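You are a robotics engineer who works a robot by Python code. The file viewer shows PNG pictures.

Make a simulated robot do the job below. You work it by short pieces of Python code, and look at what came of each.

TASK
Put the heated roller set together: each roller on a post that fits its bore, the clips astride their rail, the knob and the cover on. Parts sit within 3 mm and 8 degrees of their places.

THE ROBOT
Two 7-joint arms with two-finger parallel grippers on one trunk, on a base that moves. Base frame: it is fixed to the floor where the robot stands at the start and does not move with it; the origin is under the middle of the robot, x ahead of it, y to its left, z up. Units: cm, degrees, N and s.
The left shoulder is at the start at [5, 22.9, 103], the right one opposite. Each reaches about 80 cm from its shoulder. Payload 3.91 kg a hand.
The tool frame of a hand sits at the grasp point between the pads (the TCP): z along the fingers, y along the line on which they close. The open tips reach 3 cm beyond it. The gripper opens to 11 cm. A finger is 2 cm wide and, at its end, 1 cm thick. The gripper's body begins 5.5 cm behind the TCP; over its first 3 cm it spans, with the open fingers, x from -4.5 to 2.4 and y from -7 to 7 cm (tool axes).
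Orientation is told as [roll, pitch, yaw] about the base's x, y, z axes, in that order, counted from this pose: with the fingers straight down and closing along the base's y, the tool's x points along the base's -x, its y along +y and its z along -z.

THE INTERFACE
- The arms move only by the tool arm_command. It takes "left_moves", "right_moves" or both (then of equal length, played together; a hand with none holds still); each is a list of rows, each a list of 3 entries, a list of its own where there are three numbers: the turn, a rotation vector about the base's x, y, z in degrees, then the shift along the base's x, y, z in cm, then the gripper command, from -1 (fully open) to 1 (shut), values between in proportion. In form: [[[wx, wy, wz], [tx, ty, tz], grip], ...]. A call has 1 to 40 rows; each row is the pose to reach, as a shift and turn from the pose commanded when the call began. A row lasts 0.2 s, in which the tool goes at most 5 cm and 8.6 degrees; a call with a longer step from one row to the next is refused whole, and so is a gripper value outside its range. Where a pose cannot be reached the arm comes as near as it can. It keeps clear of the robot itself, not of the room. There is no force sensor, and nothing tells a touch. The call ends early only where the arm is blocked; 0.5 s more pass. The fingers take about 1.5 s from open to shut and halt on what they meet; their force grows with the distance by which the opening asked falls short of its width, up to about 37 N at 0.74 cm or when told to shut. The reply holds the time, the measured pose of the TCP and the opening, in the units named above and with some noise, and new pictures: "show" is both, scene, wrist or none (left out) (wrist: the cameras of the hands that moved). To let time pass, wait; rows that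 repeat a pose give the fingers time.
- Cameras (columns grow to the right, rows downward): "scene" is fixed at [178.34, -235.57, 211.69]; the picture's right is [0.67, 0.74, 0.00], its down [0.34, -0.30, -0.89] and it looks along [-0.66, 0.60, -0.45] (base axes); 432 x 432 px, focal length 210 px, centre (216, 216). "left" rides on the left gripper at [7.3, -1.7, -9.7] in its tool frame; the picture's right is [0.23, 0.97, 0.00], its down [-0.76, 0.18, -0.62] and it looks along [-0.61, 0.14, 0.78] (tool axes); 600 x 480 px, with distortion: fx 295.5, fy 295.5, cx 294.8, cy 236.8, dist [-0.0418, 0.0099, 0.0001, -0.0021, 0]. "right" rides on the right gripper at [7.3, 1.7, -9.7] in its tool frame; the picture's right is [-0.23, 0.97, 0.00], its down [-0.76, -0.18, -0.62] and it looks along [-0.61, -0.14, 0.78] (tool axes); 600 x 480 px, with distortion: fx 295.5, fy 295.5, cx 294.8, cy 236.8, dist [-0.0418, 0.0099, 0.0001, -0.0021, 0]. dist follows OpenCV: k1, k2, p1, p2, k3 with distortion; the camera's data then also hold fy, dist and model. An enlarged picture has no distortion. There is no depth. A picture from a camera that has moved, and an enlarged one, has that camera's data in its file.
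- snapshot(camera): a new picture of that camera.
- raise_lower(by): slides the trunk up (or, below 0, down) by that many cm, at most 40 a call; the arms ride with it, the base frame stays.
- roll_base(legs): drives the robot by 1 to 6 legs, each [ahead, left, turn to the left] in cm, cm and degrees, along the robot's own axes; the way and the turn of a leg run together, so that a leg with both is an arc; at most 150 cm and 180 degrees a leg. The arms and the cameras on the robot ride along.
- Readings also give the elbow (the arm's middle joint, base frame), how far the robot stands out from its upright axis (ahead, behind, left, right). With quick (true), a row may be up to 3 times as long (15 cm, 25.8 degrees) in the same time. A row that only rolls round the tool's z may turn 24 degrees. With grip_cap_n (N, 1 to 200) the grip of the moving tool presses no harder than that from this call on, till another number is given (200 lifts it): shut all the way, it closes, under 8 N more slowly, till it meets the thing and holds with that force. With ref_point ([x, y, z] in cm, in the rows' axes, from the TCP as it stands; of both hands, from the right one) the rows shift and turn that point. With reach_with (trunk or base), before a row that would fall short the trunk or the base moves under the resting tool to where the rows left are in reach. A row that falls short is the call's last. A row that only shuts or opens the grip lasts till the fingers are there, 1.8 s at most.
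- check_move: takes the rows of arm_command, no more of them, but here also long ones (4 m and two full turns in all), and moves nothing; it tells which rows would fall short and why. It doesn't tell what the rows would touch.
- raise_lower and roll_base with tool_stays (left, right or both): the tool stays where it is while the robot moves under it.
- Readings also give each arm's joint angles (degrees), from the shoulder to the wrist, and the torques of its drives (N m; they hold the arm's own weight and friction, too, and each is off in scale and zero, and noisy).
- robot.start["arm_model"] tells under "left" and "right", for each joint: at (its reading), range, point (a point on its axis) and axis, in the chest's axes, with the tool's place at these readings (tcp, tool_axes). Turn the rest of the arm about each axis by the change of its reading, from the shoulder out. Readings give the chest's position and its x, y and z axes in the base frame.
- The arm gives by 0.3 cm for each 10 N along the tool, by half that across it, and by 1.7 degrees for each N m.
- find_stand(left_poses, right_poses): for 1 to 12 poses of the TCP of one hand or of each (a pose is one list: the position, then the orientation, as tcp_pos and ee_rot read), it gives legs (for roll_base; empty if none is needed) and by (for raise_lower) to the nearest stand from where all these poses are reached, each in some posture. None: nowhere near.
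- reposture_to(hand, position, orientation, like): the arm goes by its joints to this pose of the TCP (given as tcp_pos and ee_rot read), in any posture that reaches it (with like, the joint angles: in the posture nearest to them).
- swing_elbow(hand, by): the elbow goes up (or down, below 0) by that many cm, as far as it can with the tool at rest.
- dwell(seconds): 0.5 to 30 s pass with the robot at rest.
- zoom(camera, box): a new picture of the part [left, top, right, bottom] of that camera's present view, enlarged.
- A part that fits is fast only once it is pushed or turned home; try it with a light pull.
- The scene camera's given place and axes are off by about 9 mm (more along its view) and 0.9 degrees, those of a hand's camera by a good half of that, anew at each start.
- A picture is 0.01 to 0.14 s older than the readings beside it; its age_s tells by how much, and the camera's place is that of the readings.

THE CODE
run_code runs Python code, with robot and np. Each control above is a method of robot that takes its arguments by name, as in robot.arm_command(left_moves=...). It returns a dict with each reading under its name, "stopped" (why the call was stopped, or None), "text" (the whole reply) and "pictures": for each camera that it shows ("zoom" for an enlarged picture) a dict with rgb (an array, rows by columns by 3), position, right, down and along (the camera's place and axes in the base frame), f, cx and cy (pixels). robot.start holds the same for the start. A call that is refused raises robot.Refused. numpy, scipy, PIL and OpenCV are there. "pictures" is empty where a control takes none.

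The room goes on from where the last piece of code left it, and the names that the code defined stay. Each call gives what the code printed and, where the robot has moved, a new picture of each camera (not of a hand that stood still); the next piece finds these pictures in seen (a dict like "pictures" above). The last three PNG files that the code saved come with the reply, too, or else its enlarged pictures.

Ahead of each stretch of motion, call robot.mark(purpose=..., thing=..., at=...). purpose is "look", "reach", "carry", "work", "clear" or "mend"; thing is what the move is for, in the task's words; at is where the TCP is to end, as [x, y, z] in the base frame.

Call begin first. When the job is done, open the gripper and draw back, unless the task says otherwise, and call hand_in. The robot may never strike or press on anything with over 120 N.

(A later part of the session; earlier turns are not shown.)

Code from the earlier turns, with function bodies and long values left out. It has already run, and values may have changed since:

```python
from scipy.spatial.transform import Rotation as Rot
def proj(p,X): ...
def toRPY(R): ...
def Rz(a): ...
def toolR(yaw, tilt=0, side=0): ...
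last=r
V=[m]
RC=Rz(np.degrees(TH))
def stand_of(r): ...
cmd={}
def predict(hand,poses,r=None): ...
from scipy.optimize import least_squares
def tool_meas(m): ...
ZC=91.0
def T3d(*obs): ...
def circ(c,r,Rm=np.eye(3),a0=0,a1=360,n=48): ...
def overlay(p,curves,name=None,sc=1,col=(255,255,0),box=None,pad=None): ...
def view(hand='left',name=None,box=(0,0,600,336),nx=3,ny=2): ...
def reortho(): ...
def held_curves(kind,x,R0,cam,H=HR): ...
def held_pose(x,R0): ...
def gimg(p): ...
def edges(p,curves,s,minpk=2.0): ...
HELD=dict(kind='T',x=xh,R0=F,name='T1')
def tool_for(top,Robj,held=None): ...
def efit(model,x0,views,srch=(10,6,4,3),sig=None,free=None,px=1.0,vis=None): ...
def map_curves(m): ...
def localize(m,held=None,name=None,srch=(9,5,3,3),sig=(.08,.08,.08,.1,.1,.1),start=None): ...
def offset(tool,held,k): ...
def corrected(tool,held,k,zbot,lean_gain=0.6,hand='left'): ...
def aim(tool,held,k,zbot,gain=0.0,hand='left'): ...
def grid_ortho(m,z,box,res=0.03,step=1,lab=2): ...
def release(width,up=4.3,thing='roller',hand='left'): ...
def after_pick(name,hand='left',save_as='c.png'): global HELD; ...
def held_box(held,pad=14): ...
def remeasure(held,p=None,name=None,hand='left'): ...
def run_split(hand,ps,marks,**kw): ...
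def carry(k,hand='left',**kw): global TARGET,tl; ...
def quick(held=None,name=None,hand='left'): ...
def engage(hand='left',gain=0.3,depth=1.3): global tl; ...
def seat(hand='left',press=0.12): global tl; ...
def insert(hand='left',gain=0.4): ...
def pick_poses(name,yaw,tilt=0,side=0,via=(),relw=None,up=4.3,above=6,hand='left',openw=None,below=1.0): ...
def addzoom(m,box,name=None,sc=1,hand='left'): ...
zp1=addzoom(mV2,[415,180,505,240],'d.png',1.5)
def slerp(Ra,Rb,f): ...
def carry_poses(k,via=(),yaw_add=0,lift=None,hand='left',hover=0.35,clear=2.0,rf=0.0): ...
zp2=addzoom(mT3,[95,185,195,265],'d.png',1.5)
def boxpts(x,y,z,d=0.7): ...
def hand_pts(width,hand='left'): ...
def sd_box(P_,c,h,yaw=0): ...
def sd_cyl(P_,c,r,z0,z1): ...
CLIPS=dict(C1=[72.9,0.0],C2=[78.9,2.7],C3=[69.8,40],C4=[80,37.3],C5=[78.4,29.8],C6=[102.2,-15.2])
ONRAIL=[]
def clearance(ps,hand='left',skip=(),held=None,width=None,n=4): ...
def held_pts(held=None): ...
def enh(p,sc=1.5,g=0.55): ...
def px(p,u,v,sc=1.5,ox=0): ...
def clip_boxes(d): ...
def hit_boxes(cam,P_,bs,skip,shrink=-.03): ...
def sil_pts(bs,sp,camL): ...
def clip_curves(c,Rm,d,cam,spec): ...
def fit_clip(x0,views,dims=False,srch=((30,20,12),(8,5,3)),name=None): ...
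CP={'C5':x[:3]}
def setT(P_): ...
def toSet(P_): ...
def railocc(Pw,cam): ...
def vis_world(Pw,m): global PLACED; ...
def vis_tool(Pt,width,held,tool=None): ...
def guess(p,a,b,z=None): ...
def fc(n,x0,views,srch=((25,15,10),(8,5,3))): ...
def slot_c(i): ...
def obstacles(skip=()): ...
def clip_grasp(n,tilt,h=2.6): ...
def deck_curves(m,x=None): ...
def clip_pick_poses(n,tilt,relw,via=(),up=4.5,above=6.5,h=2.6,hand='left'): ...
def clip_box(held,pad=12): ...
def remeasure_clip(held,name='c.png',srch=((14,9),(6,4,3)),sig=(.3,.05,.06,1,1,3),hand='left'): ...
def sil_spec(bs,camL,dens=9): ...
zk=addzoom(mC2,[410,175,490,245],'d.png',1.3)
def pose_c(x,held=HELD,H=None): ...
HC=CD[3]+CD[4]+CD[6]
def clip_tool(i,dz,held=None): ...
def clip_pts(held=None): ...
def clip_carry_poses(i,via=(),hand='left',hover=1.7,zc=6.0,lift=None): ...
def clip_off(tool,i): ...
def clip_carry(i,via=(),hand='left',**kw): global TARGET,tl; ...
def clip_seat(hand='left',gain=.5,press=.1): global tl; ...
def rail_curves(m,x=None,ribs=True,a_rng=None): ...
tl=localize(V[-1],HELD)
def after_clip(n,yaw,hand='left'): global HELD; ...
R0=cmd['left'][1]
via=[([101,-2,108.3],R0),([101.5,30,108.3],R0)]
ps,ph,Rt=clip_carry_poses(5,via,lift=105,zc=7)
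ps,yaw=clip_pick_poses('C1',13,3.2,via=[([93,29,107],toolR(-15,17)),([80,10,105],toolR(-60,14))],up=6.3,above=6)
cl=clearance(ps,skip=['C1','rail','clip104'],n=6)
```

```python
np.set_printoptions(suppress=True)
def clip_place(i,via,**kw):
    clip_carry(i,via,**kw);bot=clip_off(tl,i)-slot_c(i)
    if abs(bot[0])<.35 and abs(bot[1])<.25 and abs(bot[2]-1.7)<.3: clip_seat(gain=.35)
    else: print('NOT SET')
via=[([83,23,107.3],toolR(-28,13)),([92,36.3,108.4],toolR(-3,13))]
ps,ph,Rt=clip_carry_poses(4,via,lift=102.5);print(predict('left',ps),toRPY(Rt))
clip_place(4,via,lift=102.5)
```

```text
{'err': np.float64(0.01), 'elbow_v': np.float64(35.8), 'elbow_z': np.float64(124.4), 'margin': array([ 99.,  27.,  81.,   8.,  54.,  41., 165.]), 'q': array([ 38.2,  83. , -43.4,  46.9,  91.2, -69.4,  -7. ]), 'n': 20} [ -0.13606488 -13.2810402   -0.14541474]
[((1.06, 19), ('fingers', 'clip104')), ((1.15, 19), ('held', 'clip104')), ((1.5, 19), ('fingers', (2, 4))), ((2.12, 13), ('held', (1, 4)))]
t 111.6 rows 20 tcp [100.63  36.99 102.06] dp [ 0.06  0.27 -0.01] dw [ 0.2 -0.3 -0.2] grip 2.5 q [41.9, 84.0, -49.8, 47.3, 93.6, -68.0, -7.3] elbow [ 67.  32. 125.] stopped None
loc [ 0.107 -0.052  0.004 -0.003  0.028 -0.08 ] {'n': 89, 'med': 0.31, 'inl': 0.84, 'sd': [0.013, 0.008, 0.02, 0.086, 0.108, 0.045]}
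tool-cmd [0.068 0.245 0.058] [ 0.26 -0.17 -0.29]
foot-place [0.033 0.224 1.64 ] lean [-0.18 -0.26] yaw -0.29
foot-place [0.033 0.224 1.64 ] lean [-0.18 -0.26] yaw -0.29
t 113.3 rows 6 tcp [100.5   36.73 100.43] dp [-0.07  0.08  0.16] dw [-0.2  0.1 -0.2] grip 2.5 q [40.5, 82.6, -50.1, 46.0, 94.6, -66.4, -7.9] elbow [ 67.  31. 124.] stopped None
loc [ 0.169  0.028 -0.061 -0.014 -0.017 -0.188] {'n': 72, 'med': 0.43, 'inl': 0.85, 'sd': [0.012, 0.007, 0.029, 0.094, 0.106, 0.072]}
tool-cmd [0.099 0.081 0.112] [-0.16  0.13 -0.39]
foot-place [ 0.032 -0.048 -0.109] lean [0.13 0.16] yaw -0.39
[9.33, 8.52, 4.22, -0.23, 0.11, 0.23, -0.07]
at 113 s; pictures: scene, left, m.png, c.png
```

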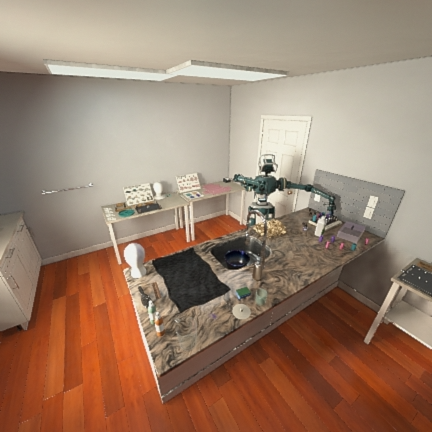

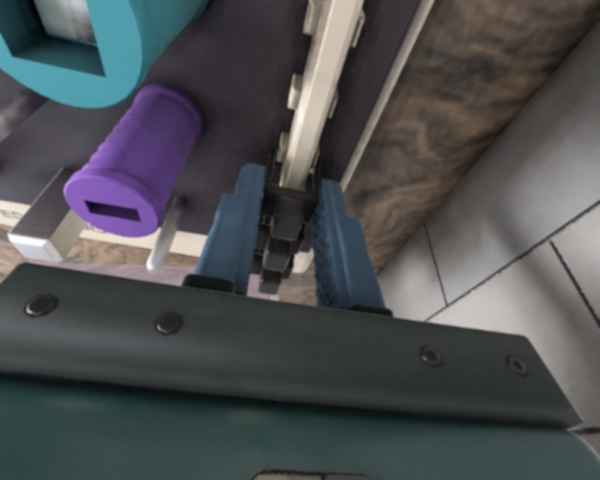

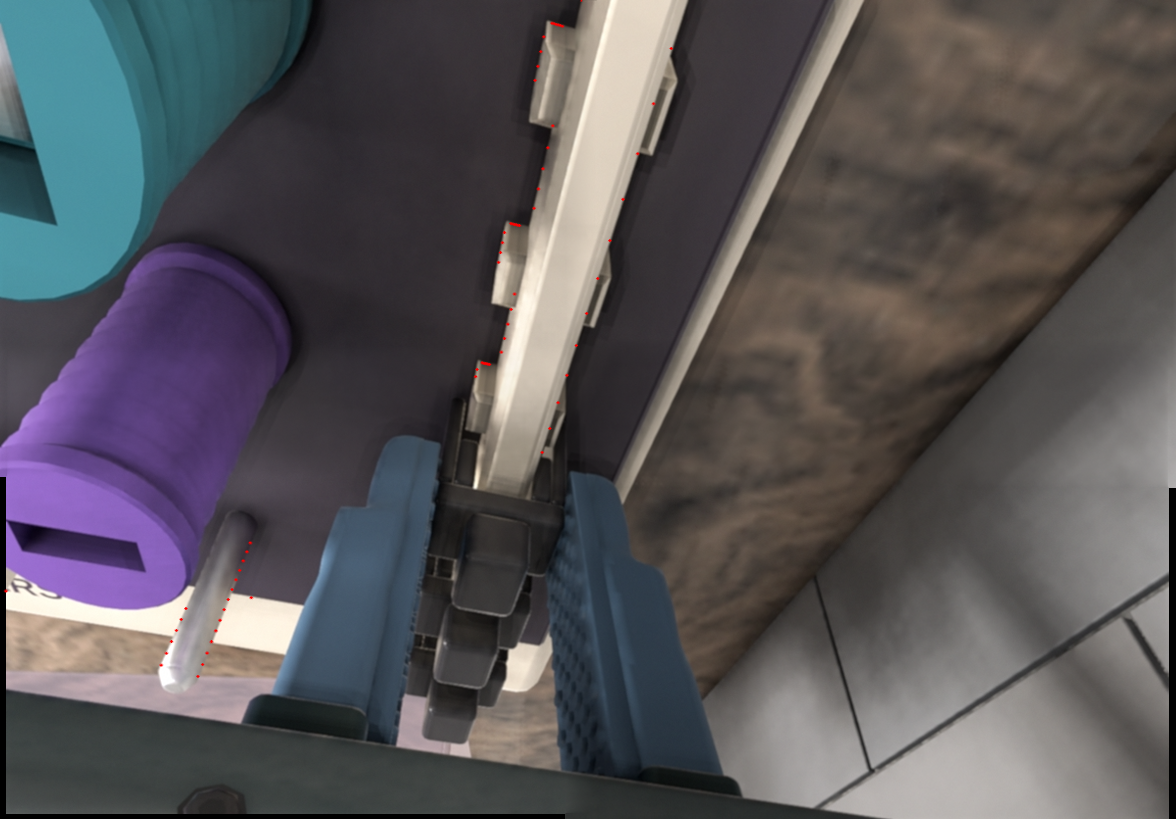

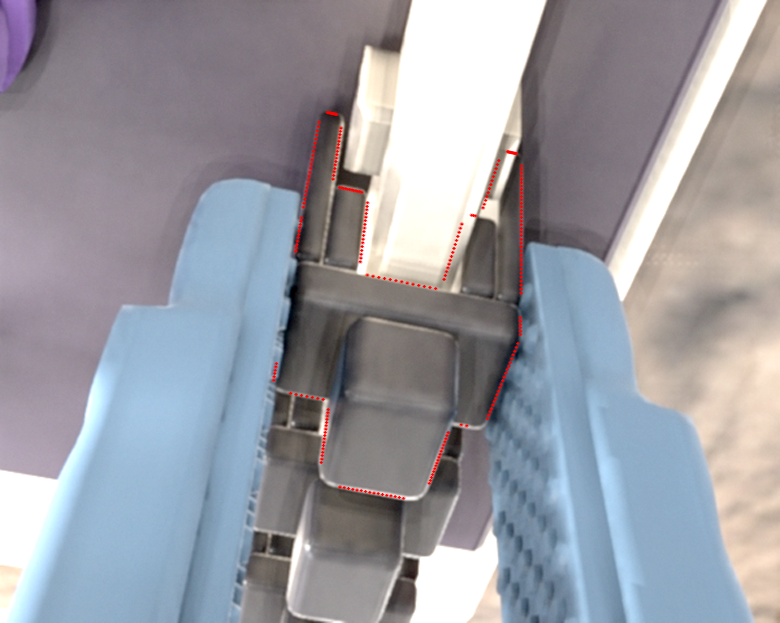

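```python
ONRAIL.append(round(slot_c(4)[0],2))
ps,yaw=clip_pick_poses('C3',10,3.2,via=[([88,37.5,106],toolR(15,12))],up=5.5,above=6)
print(predict('left',ps));print(np.round([p[0] for p in ps],1));cl=clearance(ps,skip=['C3','rail','clip101'],n=6);print(cl);assert cl[0][0][0]>.6
run_split('left',ps,[(0,'clear','clip'),(1,'reach','clip')])
after_clip('C3',yaw)
```

```text
{'err': np.float64(0.01), 'elbow_v': np.float64(35.6), 'elbow_z': np.float64(124.3), 'margin': array([ 90.,  14.,  51.,  30.,  54.,  44., 106.]), 'q': array([ 24.2, 124.5, -95.8, 111.3,  96.1, -16.7,  65.9]), 'n': 17}
[[100.6  36.6 100.3]
 [100.6  36.6 101.5]
 [100.6  36.6 104. ]
 [ 99.3  36.7 105.7]
 [ 95.5  37.  105.9]
 [ 91.5  37.3 105.9]
 [ 87.5  37.5 105.8]
 [ 83.6  37.9 105.1]
 [ 79.7  38.2 104.2]
 [ 75.9  38.6 103.4]
 [ 72.1  38.9 102.6]
 [ 70.3  39.  101.2]
 [ 70.1  39.1  99. ]
 [ 70.1  39.1  97.3]
 [ 70.1  39.1  96.7]
 [ 70.1  39.1  96.1]
 [ 70.1  39.1  96.1]]
[((0.88, 0), ('fingers', 'clip104')), ((1.08, 1), ('fingers', (2, 4))), ((1.41, 0), ('fingers', 'deck')), ((1.57, 16), ('fingers', 'counter')), ((2.01, 5), ('fingers', (1, 4))), ((2.16, 0), ('fingers', 'base'))]
t 113.8 rows 1 tcp [100.5   36.72 100.43] dp [-0.06  0.07  0.16] dw [-0.4  0.1 -0.2] grip 3.29 q [40.5, 82.6, -50.1, 45.9, 94.6, -66.4, -7.9] elbow [ 67.  31. 124.] stopped None
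t 118.2 rows 16 tcp [70.15 39.08 96.31] dp [0.01 0.02 0.17] dw [-0.3 -0.1 -0.2] grip 2.44 q [30.6, 125.2, -98.5, 110.9, 95.2, -20.3, 64.1] elbow [ 54.  35. 141.] stopped None
expected [-0.173 -0.12   0.449]
held [-0.15   0.001  0.561 -0.1   -0.173  0.335] {'n': 261, 'med': 0.67, 'inl': 0.65, 'sd': [0.019, 0.006, 0.021, 0.142, 0.086, 0.191]}
top in room [70.31 39.42 95.8 ] lean [0.17 0.3 ]
at 118 s; pictures: scene, left, c.png
```

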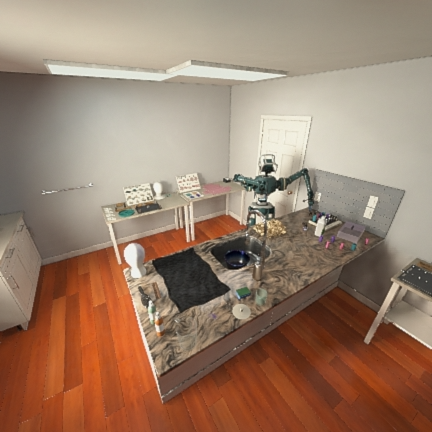

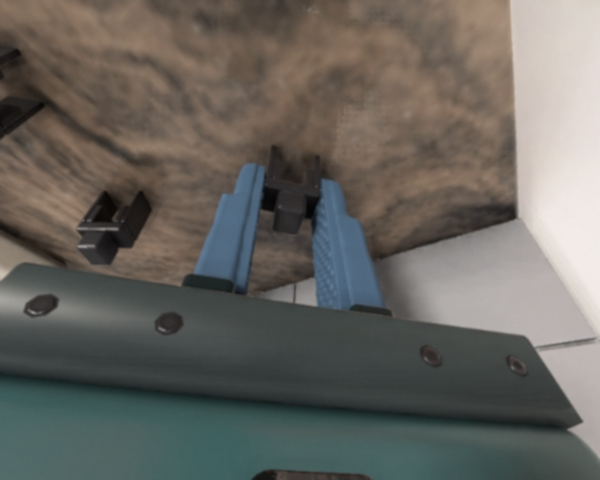

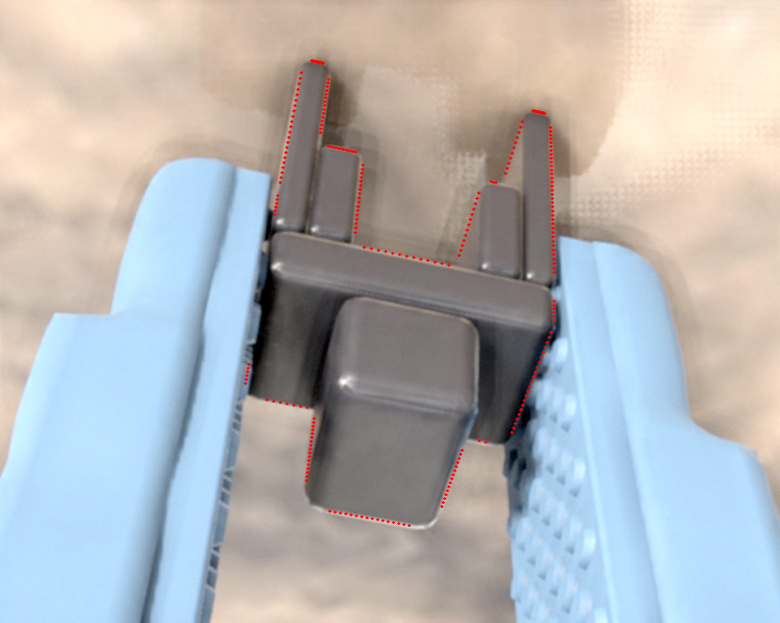

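```python
HELD['x'][:3]=[-0.07,-0.018,0.46];HELD['x'][3:]=0;remeasure_clip(HELD,sig=(.2,.03,.005,.4,.3,.6))
def after_clip(n,yaw,hand='left'):
    global HELD
    m=view(hand,box=(0,0,600,300),nx=2,ny=1);p,Rm=m['tool'];o=CP[n]
    c=Rm.T@(np.array([o[0],o[1],ZC+HC+.07])-p);print('expected',c.round(3));c[1]=-.018
    R0=Rm.T@Rz(yaw);b=R0[:,1];R0=Rot.from_rotvec(np.cross(b,[0,1.,0])).as_matrix()@R0
    HELD=dict(kind='C',x=np.r_[c,0,0,0],R0=R0,name=n,H=HC);remeasure_clip(HELD,sig=(.2,.03,.005,.4,.3,.6));CLIPS.pop(n)
    c,Rr=held_pose(HELD['x'],R0);print('top in room',(p+Rm@c).round(2),'lean',np.degrees((Rm@Rr)[:2,2]).round(2))
BIAS=np.array([0.05,0.08,0.12])
via=[([84,37.6,105.6],toolR(20,10))]
ps,ph,Rt=clip_carry_poses(3,via,lift=103);print(predict('left',ps),toRPY(Rt))
clip_place(3,via,lift=103)
```

```text
held [-0.124 -0.006  0.529 -0.222 -0.252  0.124] {'n': 261, 'med': 0.69, 'inl': 0.63, 'sd': [0.008, 0.004, 0.006, 0.128, 0.067, 0.135]}
{'err': np.float64(0.0), 'elbow_v': np.float64(35.8), 'elbow_z': np.float64(126.4), 'margin': array([ 96.,  12.,  50.,  30.,  54.,  42., 108.]), 'q': array([ 37.2,  88.1, -50. ,  53.4,  97.4, -68.9,  -3.7]), 'n': 14} [-0.25196658 -9.98945141  0.37993952]
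[((0.88, 13), ('fingers', 'clip101')), ((1.15, 13), ('held', 'clip101')), ((1.55, 13), ('fingers', (2, 4))), ((2.29, 3), ('body', 'outlet'))]
t 121.5 rows 14 tcp [ 98.06  36.8  102.2 ] dp [-0.19  0.12  0.05] dw [0.1 0.2 0. ] grip 2.45 q [37.9, 88.4, -51.1, 53.4, 97.7, -68.9, -3.9] elbow [ 66.  33. 127.] stopped None
loc [ 0.135 -0.071 -0.014 -0.045  0.024 -0.11 ] {'n': 77, 'med': 0.42, 'inl': 0.88, 'sd': [0.018, 0.013, 0.04, 0.137, 0.109, 0.059]}
tool-cmd [-0.035  0.137  0.06 ] [ 0.14  0.18 -0.07]
foot-place [-0.101  0.069  1.639] lean [ 0.18 -0.14] yaw -0.07
foot-place [-0.101  0.069  1.639] lean [ 0.18 -0.14] yaw -0.07
t 122.9 rows 6 tcp [ 98.3   36.75 100.51] dp [0.02 0.1  0.16] dw [0.2 0.2 0.1] grip 2.45 q [36.8, 86.9, -51.6, 52.2, 97.9, -67.0, -4.2] elbow [ 66.  32. 126.] stopped None
loc [ 0.075 -0.061 -0.023 -0.011  0.004 -0.105] {'n': 51, 'med': 0.41, 'inl': 0.86, 'sd': [0.016, 0.01, 0.036, 0.098, 0.096, 0.067]}
tool-cmd [0.057 0.036 0.203] [ 0.26  0.18 -0.02]
foot-place [ 0.021 -0.042 -0.018] lean [ 0.18 -0.26] yaw -0.02
[8.64, 8.49, 4.29, 0.04, 0.15, 0.28, 0.01]
at 123 s; pictures: scene, left, m.png, c.png
```

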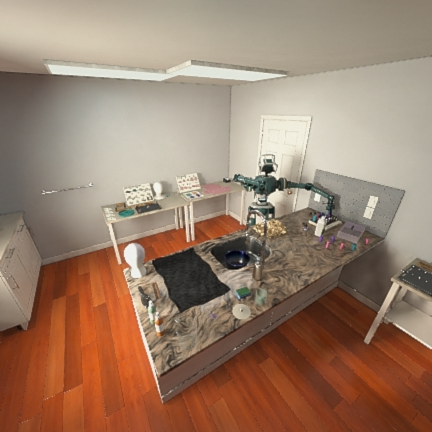

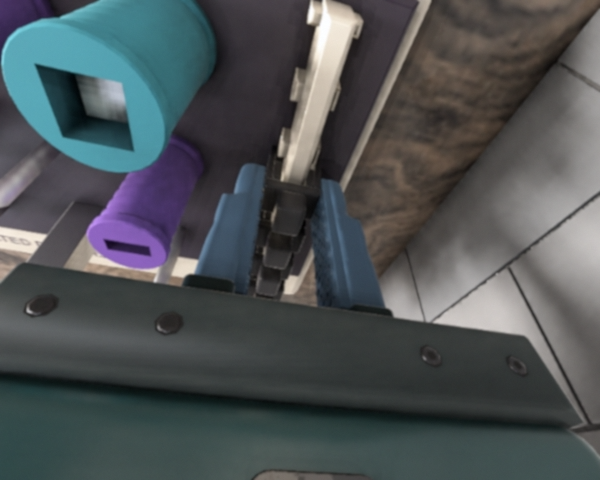

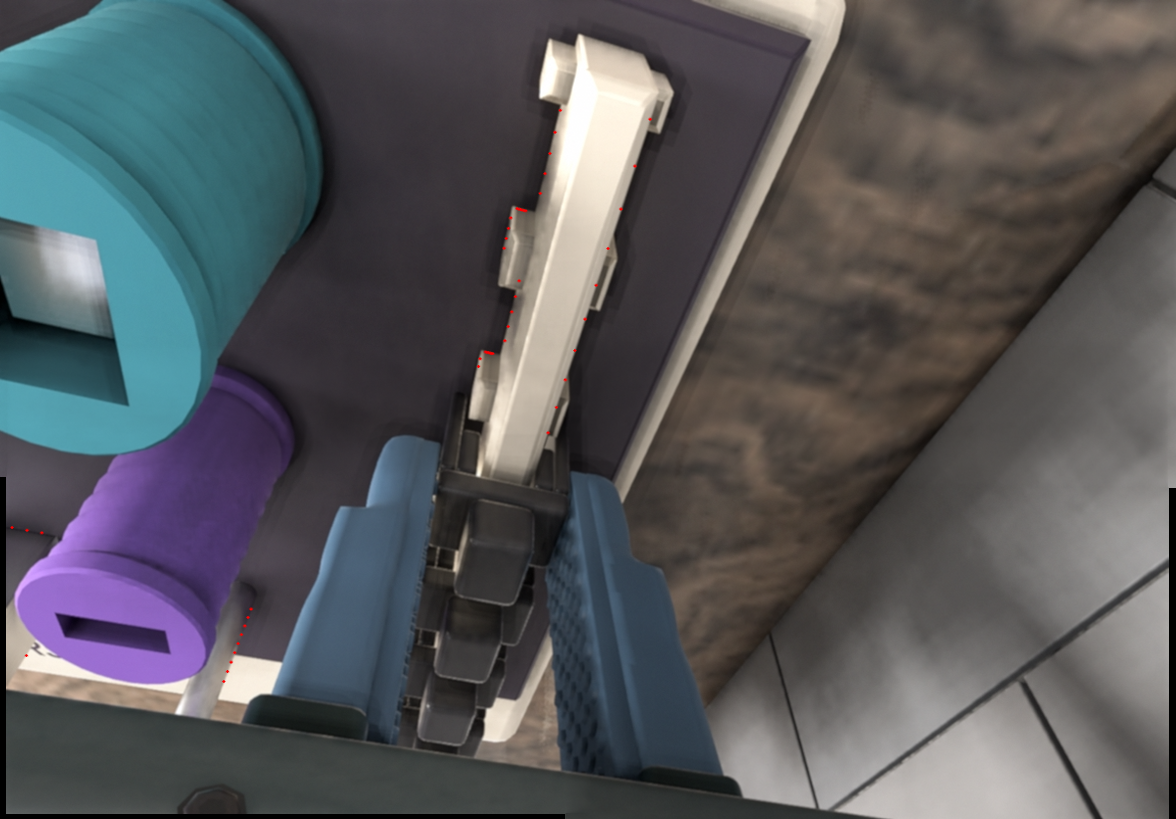

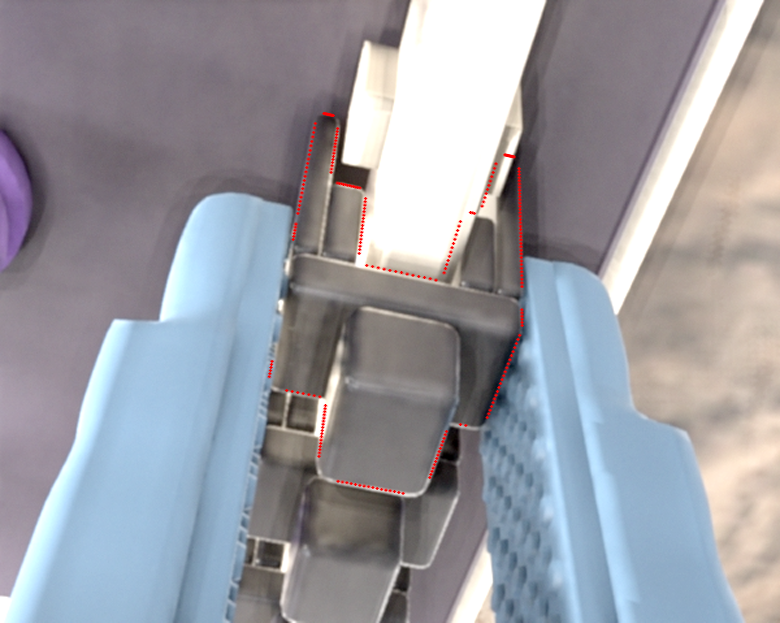

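```python
ONRAIL.append(round(slot_c(3)[0],2))
ps,yaw=clip_pick_poses('C4',5,3.2,via=[([89,36.8,105.3],toolR(25,8))],up=5.2,above=6)
print(predict('left',ps));cl=clearance(ps,skip=['C4','rail','clip99'],n=6);print(cl);assert cl[0][0][0]>.6
run_split('left',ps,[(0,'clear','clip'),(1,'reach','clip')])
after_clip('C4',yaw)
via=[([87,37.2,105.6],toolR(25,5))]
ps,ph,Rt=clip_carry_poses(2,via,lift=103.5);print(predict('left',ps),toRPY(Rt));print(clearance(ps,held=clip_pts(),width=2.5,skip=['counter','deck'],n=6))
```

```text
{'err': np.float64(0.01), 'elbow_v': np.float64(35.4), 'elbow_z': np.float64(125.8), 'margin': array([ 94.,  27.,  67.,  46.,  53.,  43., 101.]), 'q': array([ 27.7, 112.9, -79.8,  94.9, 108. , -39.7,  70.6]), 'n': 17}
[((0.65, 1), ('fingers', 'clip101')), ((1.14, 0), ('fingers', (2, 4))), ((1.42, 4), ('fingers', (1, 4))), ((1.51, 0), ('fingers', 'deck')), ((1.64, 15), ('fingers', 'counter')), ((2.26, 0), ('fingers', 'base'))]
t 123.9 rows 1 tcp [ 98.31  36.7  100.48] dp [0.03 0.05 0.13] dw [ 0.1 -0.3 -0.1] grip 3.25 q [36.4, 87.3, -51.8, 52.7, 98.8, -66.2, -4.2] elbow [ 66.  33. 126.] stopped None
t 128.4 rows 16 tcp [80.33 36.7  96.31] dp [0.02 0.08 0.15] dw [ 0. -0.  0.] grip 2.45 q [28.0, 113.2, -80.2, 94.7, 108.7, -39.8, 69.7] elbow [ 58.  35. 137.] stopped None
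expected [-0.026 -0.096  0.418]
held [-0.079  0.009  0.516 -0.41   0.32   0.568] {'n': 262, 'med': 1.06, 'inl': 0.46, 'sd': [0.01, 0.004, 0.005, 0.169, 0.082, 0.174]}
top in room [80.34 36.9  95.81] lean [-0.01  0.66]
{'err': np.float64(0.0), 'elbow_v': np.float64(35.5), 'elbow_z': np.float64(127.9), 'margin': array([ 94.,  26.,  68.,  46.,  52.,  39., 102.]), 'q': array([ 34.1,  91.8, -51.5,  58.4, 100.4, -70.6,  -1.4]), 'n': 15} [ 0.31995477 -5.49062005  0.56667398]
[((-0.49, 14), ('held', 'rail')), ((0.99, 14), ('fingers', 'clip99')), ((1.06, 14), ('fingers', (1, 4))), ((1.15, 14), ('fingers', 'rail')), ((1.15, 14), ('held', 'clip99')), ((2.31, 14), ('held', 'base'))]
at 128 s; pictures: scene, left, c.png
```

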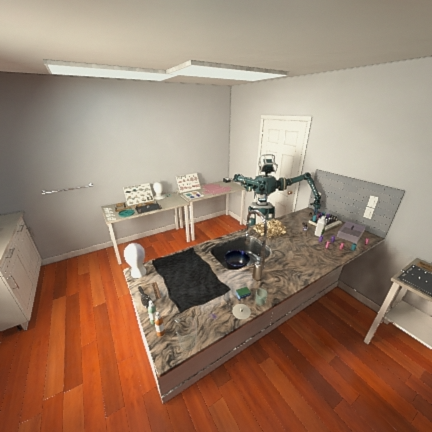

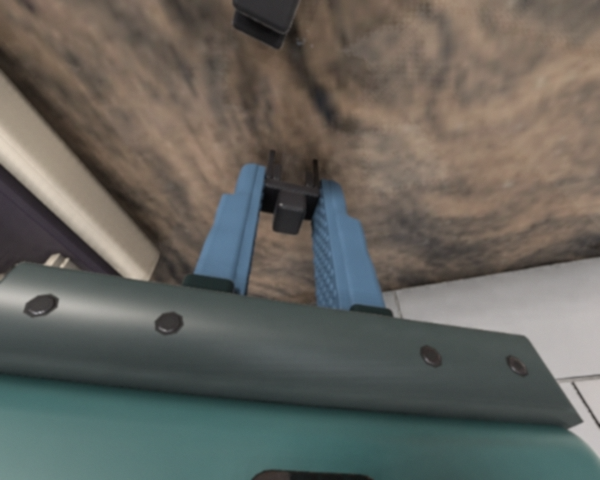

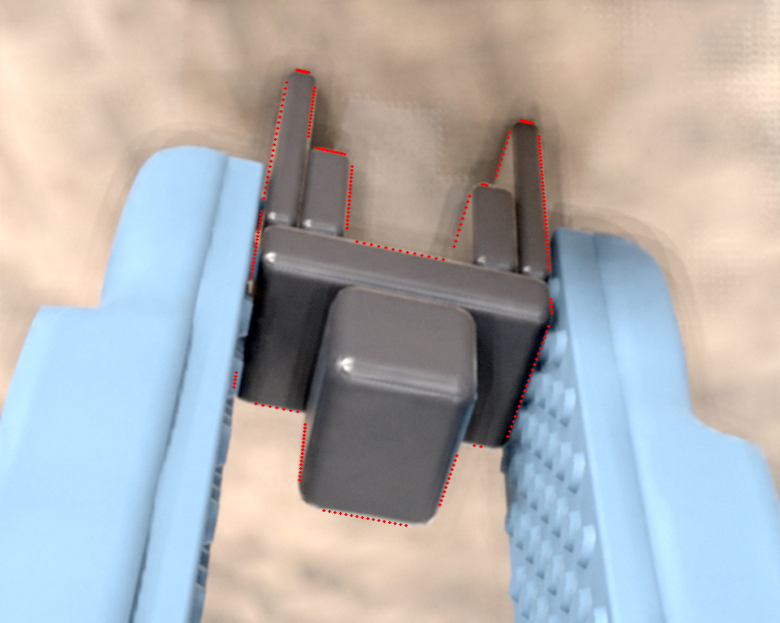

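```python
clip_place(2,via,lift=103.5)
```

```text
[((0.99, 14), ('fingers', 'clip99')), ((1.06, 14), ('fingers', (1, 4))), ((1.15, 14), ('held', 'clip99')), ((2.31, 14), ('held', 'base'))]
t 131.8 rows 15 tcp [ 95.55  36.81 102.26] dp [-0.08  0.16  0.11] dw [-0.1 -0.   0.1] grip 2.45 q [35.8, 91.9, -53.5, 58.2, 100.8, -70.4, -1.7] elbow [ 65.  33. 128.] stopped None
loc [ 0.097 -0.025  0.07   0.009  0.522  0.006] {'n': 59, 'med': 0.11, 'inl': 0.97, 'sd': [0.018, 0.012, 0.038, 0.095, 0.212, 0.042]}
tool-cmd [0.026 0.12  0.143] [-0.06  0.46  0.13]
foot-place [-0.063  0.036  1.723] lean [0.46 0.06] yaw 0.13
foot-place [-0.063  0.036  1.723] lean [0.46 0.06] yaw 0.13
t 133.3 rows 6 tcp [ 95.57  36.62 100.5 ] dp [-0.07 -0.01  0.15] dw [-0.1 -0.1  0.1] grip 2.45 q [34.7, 90.8, -54.5, 57.4, 101.5, -68.1, -2.0] elbow [ 65.  33. 128.] stopped None
loc [ 0.106 -0.047  0.058  0.015  0.447  0.021] {'n': 45, 'med': 0.12, 'inl': 0.96, 'sd': [0.014, 0.011, 0.038, 0.1, 0.235, 0.051]}
tool-cmd [0.017 0.042 0.248] [-0.08  0.33  0.13]
foot-place [-0.052 -0.059  0.028] lean [0.32 0.08] yaw 0.13
[6.53, 9.21, 3.98, -0.63, 0.14, 0.16, -0.01]
at 133 s; pictures: scene, left, m.png, c.png
```

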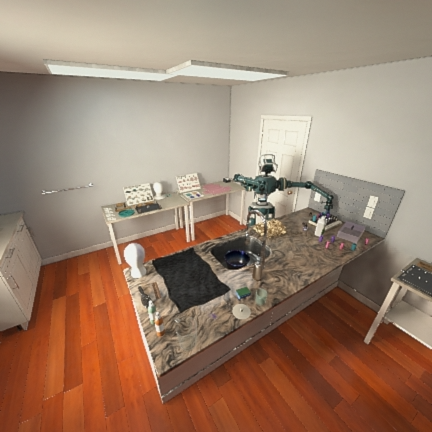

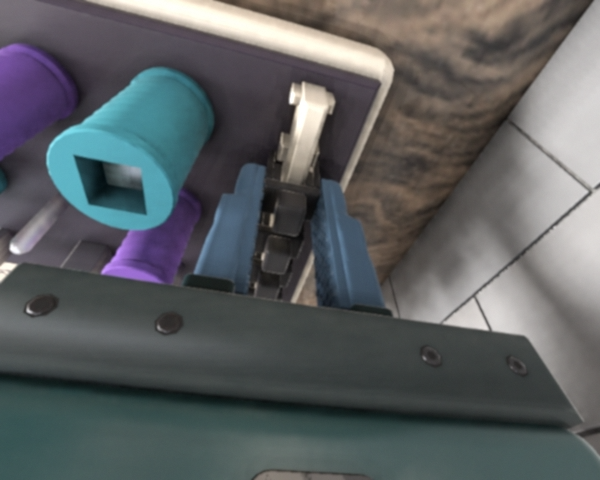

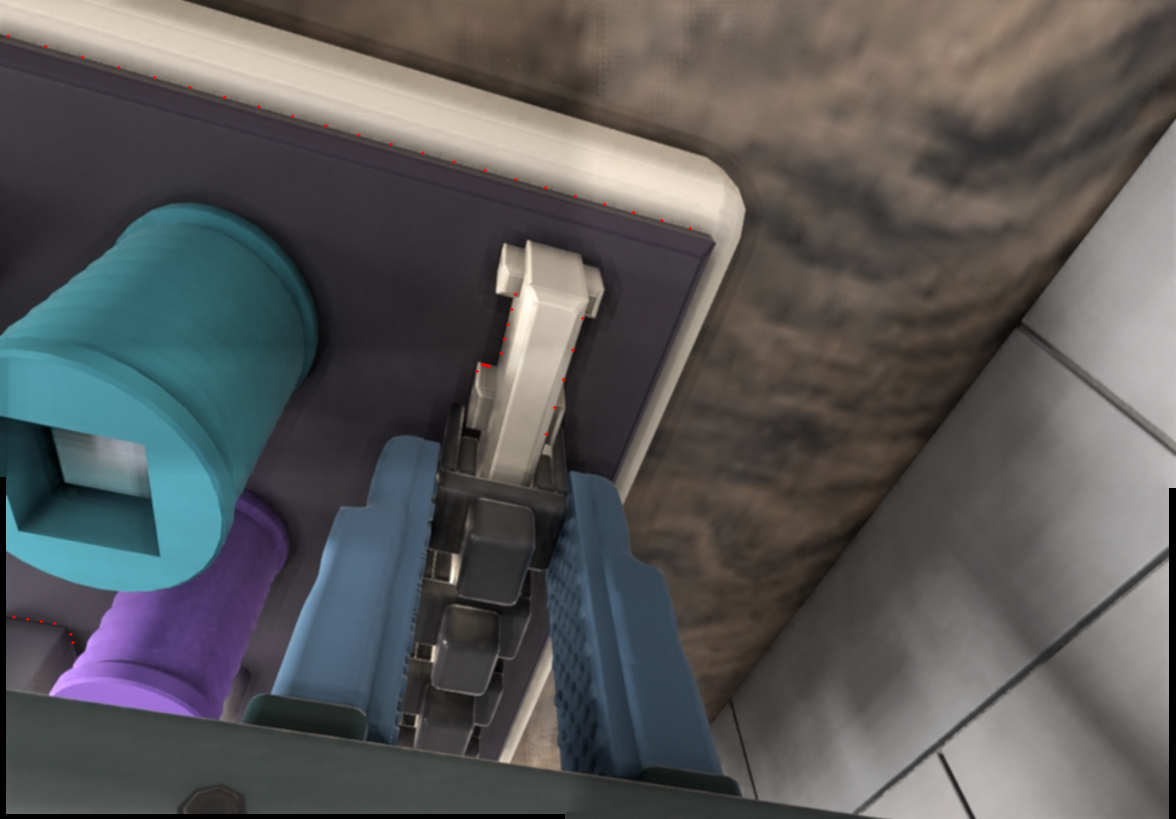

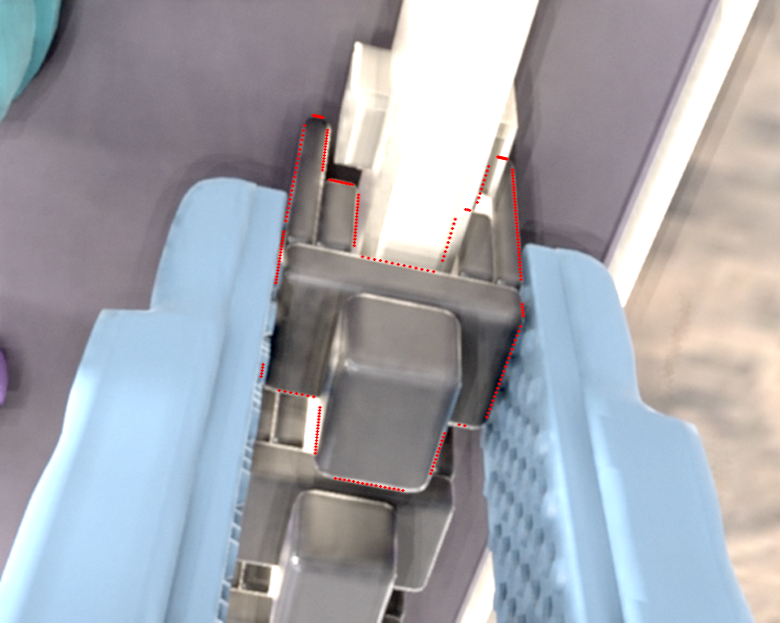

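```python
ONRAIL.append(round(slot_c(2)[0],2))
ps,yaw=clip_pick_poses('C5',0,3.1,via=[([87.5,35.5,105.6],toolR(-15,3))],up=5.6,above=6)
print(predict('left',ps));cl=clearance(ps,skip=['C5','rail','clip96'],n=6);print(cl);assert cl[0][0][0]>.6
run_split('left',ps,[(0,'clear','clip'),(1,'reach','clip')])
after_clip('C5',yaw)
via=[([86.5,35.8,105.6],toolR(-14,0))]
ps,ph,Rt=clip_carry_poses(1,via,lift=103.5);print(predict('left',ps),toRPY(Rt));print(clearance(ps,held=clip_pts(),width=2.5,skip=['counter','deck','rail'],n=6))
```

```text
{'err': np.float64(0.01), 'elbow_v': np.float64(35.8), 'elbow_z': np.float64(127.3), 'margin': array([100.,  28.,  67.,  36.,  52.,  41., 151.]), 'q': array([ 34.4, 112.6, -80.1, 105. , 101.2, -44.5, -18.4]), 'n': 15}
[((0.72, 0), ('fingers', (1, 4))), ((0.81, 1), ('fingers', 'clip99')), ((1.56, 0), ('fingers', 'deck')), ((1.73, 14), ('fingers', 'counter')), ((2.31, 0), ('fingers', 'base')), ((2.63, 0), ('fingers', (2, 4)))]
t 133.8 rows 1 tcp [ 95.56  36.6  100.49] dp [-0.08 -0.03  0.14] dw [-0.1 -0.1  0.1] grip 3.13 q [34.7, 90.8, -54.6, 57.5, 101.5, -68.1, -2.0] elbow [ 65.  33. 128.] stopped None
t 137.8 rows 14 tcp [78.55 29.55 96.29] dp [-0.06 -0.08  0.12] dw [ 0.   0.  -0.1] grip 2.45 q [34.8, 112.7, -80.3, 105.2, 101.1, -44.7, -18.5] elbow [ 58.  36. 136.] stopped None
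expected [-0.003  0.142  0.39 ]
held [-0.042  0.002  0.51  -0.065 -0.084  0.669] {'n': 248, 'med': 0.72, 'inl': 0.65, 'sd': [0.008, 0.004, 0.006, 0.137, 0.085, 0.12]}
top in room [78.55 29.5  95.79] lean [ 0.46 -0.5 ]
{'err': np.float64(0.0), 'elbow_v': np.float64(35.8), 'elbow_z': np.float64(129.3), 'margin': array([ 97.,  27.,  68.,  36.,  52.,  38., 151.]), 'q': array([ 31. ,  94.8, -52.5,  61.7, 104.4, -72.7,  -1.4]), 'n': 13} [-0.0841438  -0.68039024  0.22352583]
[((1.07, 12), ('fingers', (1, 4))), ((1.11, 12), ('fingers', 'clip96')), ((1.15, 12), ('held', 'clip96')), ((2.31, 12), ('held', 'base')), ((2.85, 8), ('held', (1, 4))), ((3.71, 12), ('fingers', 'clip99'))]
at 138 s; pictures: scene, left, c.png
```

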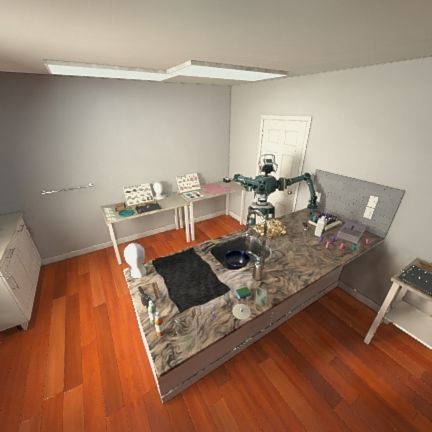

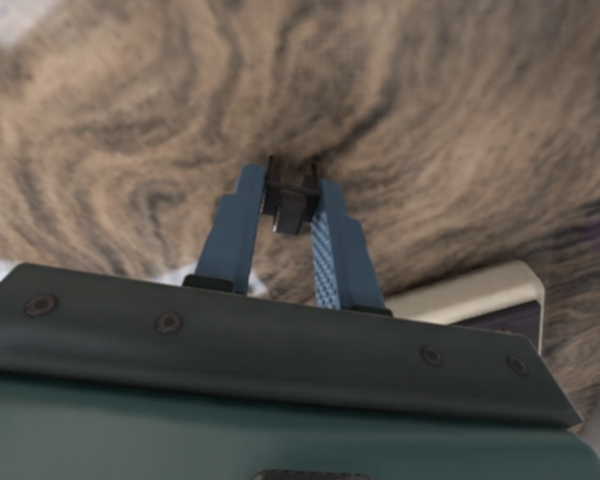

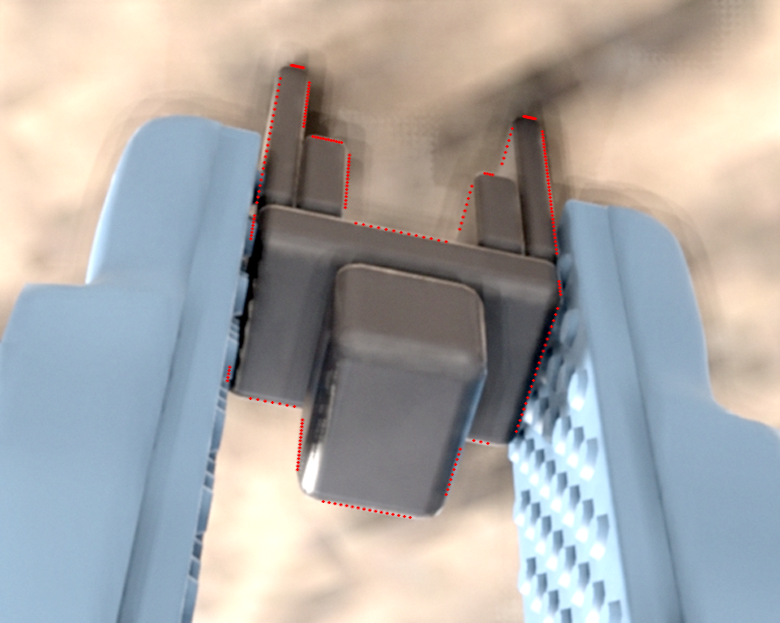

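```python
def efit(model,x0,views,srch=(10,6,4,3),sig=None,free=None,px=1.0,vis=None):
    x0=np.array(x0,float);x=x0.copy();free=list(range(len(x))) if free is None else free
    for s in srch:
        E=[]
        for p in views:
            cs=model(x,p);e=list(edges(p,cs,s))
            if vis is not None: e[2]=e[2]*vis(np.vstack(cs),x,p)
            E.append(e)
        def res(y):
            z=x.copy();z[free]=y
            r=[((proj(p,np.vstack(model(z,p)))-e[0])*e[1]).sum(1)*e[2]/px for p,e in zip(views,E)]
            if sig is not None: r.append(np.tile(((z-x0)/sig)[free]/8,64))   # keeps the prior out of the robust loss
            return np.concatenate(r)
        o=least_squares(res,x[free],loss='cauchy',f_scale=max(.7,s/4));x[free]=o.x
    n=sum(len(e[2]) for e in E);r=o.fun[:n];w=np.concatenate([e[2] for e in E])
    sd=np.sqrt(np.diag(np.linalg.pinv(o.jac.T@o.jac)))
    return x,dict(n=int((w>0).sum()),med=round(float(np.median(np.abs(r[w>0]))),2) if (w>0).any() else None,inl=round(float((np.abs(r[w>0])<1).mean()),2),sd=sd.round(3).tolist())
LOC0=np.array([0.11,-0.03,-0.02])
def quick(held=None,name=None,hand='left',box=(60,0,560,300)):
    m=view(hand,box=box,nx=2,ny=2);p,Rm=tool_meas(m);tl=localize(m,held,name,start=(p+LOC0,Rm),sig=(.06,.06,.06,.07,.07,.1))
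    print('tool-cmd',(tl[0]-cmd[hand][0]).round(3),np.degrees(Rot.from_matrix(tl[1]@cmd[hand][1].T).as_rotvec()).round(2))
    return tl
clip_place(1,via,lift=103.5)
```

```text
[((1.07, 12), ('fingers', (1, 4))), ((1.11, 12), ('fingers', 'clip96')), ((1.15, 12), ('held', 'clip96')), ((2.31, 12), ('held', 'base'))]
t 140.7 rows 13 tcp [ 93.13  36.53 102.36] dp [ 0.12 -0.12  0.2 ] dw [-0.1  0.3 -0.1] grip 2.45 q [31.2, 94.5, -52.0, 61.2, 103.8, -73.4, -1.6] elbow [ 64.  34. 129.] stopped None
loc [-0.02   0.017 -0.015 -0.004  0.008  0.03 ] {'n': 51, 'med': 0.2, 'inl': 0.86, 'sd': [0.019, 0.022, 0.057, 0.068, 0.069, 0.052]}
tool-cmd [ 0.179 -0.043  0.174] [ 0.02  0.23 -0.1 ]
foot-place [ 0.11  -0.122  1.753] lean [ 0.23 -0.02] yaw -0.10
foot-place [ 0.11  -0.122  1.753] lean [ 0.23 -0.02] yaw -0.10
t 142.2 rows 6 tcp [ 92.98  36.86 100.34] dp [ 0.01  0.17 -0.02] dw [-0.   0.3 -0.1] grip 2.45 q [30.1, 93.3, -53.5, 60.2, 104.7, -70.9, -2.3] elbow [ 64.  34. 128.] stopped None
loc [-0.017 -0.05   0.006 -0.014  0.     0.028] {'n': 29, 'med': 0.12, 'inl': 1.0, 'sd': [0.02, 0.04, 0.056, 0.068, 0.07, 0.055]}
tool-cmd [0.122 0.091 0.051] [ 0.09  0.2  -0.08]
foot-place [ 0.009  0.062 -0.169] lean [ 0.2  -0.09] yaw -0.08
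[6.41, 9.51, 4.32, -1.52, -0.06, 0.02, -0.06]
at 142 s; pictures: scene, left, m.png, c.png
```

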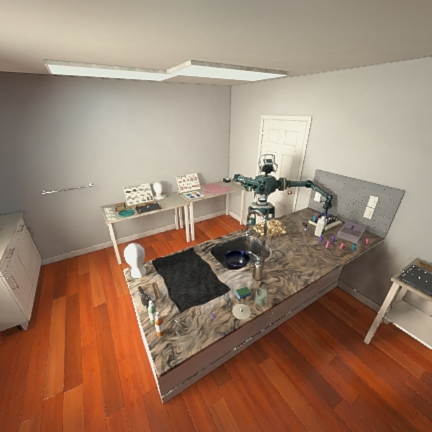

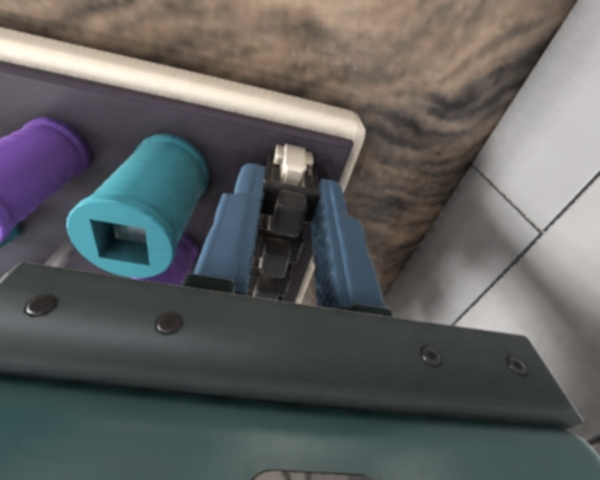

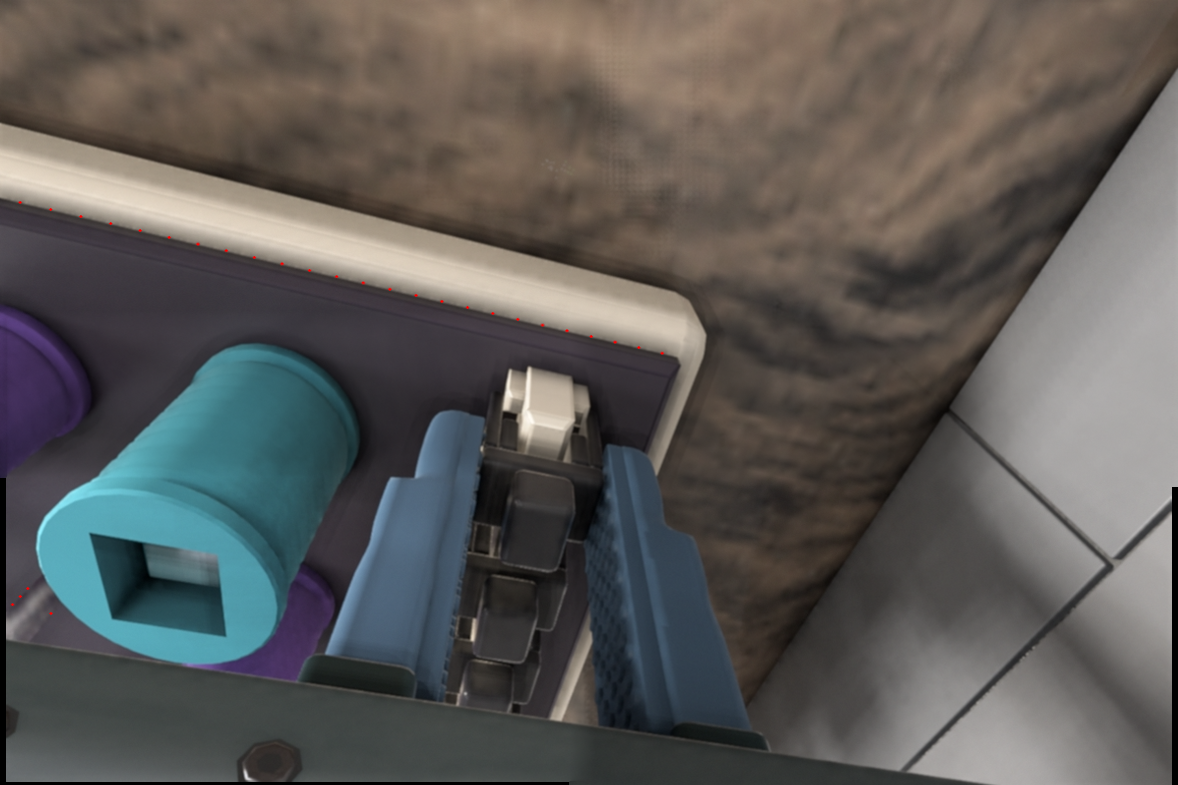

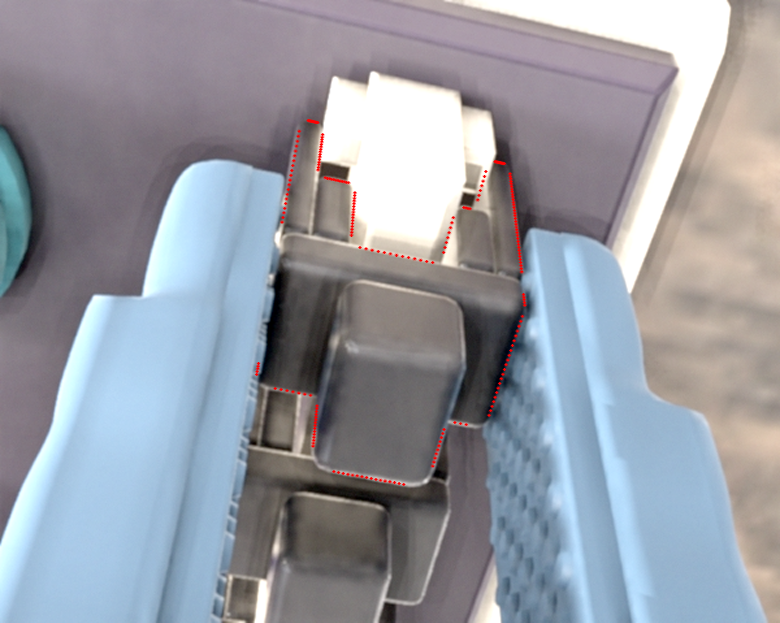

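```python
ONRAIL.append(round(slot_c(1)[0],2))
KD=np.array([1.2,1.35,.15])
def knob_curves(c,Rm,cam,d=None):
    r,H,ch=KD if d is None else d;lc=Rm.T@(cam-c);az=np.degrees(np.arctan2(lc[1],lc[0]));steep=np.hypot(lc[0],lc[1])<lc[2]*.9
    cs=[circ(c,r-ch,Rm,az-75,az+75,24),circ(c-Rm[:,2]*H,r-.012,Rm,az-65,az+65,30)]
    return cs+[circ(c,r-ch,Rm,az+135,az+225,18) if not steep else circ(c-Rm[:,2]*ch,r,Rm,az+125,az+235,18)]
x,q=efit(lambda x,p: knob_curves(np.array([x[0],x[1],ZC+x[3]]),np.eye(3),p['position'],x[2:]),[88.63,3.18,*KD],[V[0],V[1]],(6,4,3),sig=np.array([.3,.3,.2,.2,.05]));print(x.round(3),q);KP=x[:2]
x2,q=efit(lambda x,p: knob_curves(np.array([x[0],x[1],ZC+x[3]]),np.eye(3),p['position'],x[2:]),x,[zk],(25,12,6,3),sig=np.array([.3,.3,.2,.2,.05]));print(x2.round(3),q);KD=x2[2:]
overlay(zk,knob_curves(np.array([x2[0],x2[1],ZC+x2[3]]),np.eye(3),zk['position']),'c.png',col=(255,0,0))
print('pin base',T3d(px(zp1,343,478),px(zp2,362,357)))
def wpose(p,Rm): return [float(v) for v in RC@np.array(p,float)]+[float(v) for v in toRPY(RC@Rm)]
def stand_from(r):
    if r['legs'] is None: return None
    st=stand_of(last);p=np.array(st[:2]);h=st[2]
    for a,l,t in r['legs']: p=p+Rz(h)[:2,:2]@[a,l];h+=t
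    return p.round(1),round(h,1),r['by'],r['legs']
for t in(0,8,15,20):
    r=robot.find_stand(left_poses=[wpose([111.4-2.3*np.sin(np.radians(t)),35.7,98.2],toolR(0,t))]);print('pin tilt',t,stand_from(r))
for hand in('left','right'):
    for p in([146,0,98],[135,-10,98],[120,-13,98],[125,-40,98]):
        r=robot.find_stand(**{hand+'_poses':[wpose(p,toolR(180,0))]});print(hand,p,stand_from(r))
```

```text
[88.715  3.098  1.331  1.377  0.059] {'n': 144, 'med': 0.25, 'inl': 0.88, 'sd': [0.012, 0.011, 0.013, 0.02, 0.012]}
[88.798  3.015  1.386  1.444  0.033] {'n': 71, 'med': 0.67, 'inl': 0.61, 'sd': [0.015, 0.012, 0.013, 0.011, 0.013]}
pin base (array([111.54884988,  35.85529359,  94.82102991]), array([0.009, 0.009]))
pin tilt 0 None
pin tilt 8 (array([29.9, 18.2]), np.float64(-62.1), -10.0, [[-15.0, 22.5, 0.0], [0.0, 0.0, -30.0]])
pin tilt 15 (array([29.9, 18.2]), np.float64(-62.1), -10.0, [[-15.0, 22.5, 0.0], [0.0, 0.0, -30.0]])
pin tilt 20 (array([29.9, 18.2]), np.float64(-62.1), -10.0, [[-15.0, 22.5, 0.0], [0.0, 0.0, -30.0]])
left [146, 0, 98] None
left [135, -10, 98] None
left [120, -13, 98] None
left [125, -40, 98] None
right [146, 0, 98] None
right [135, -10, 98] None
right [120, -13, 98] None
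right [125, -40, 98] None
at 142 s; pictures: scene, c.png
```

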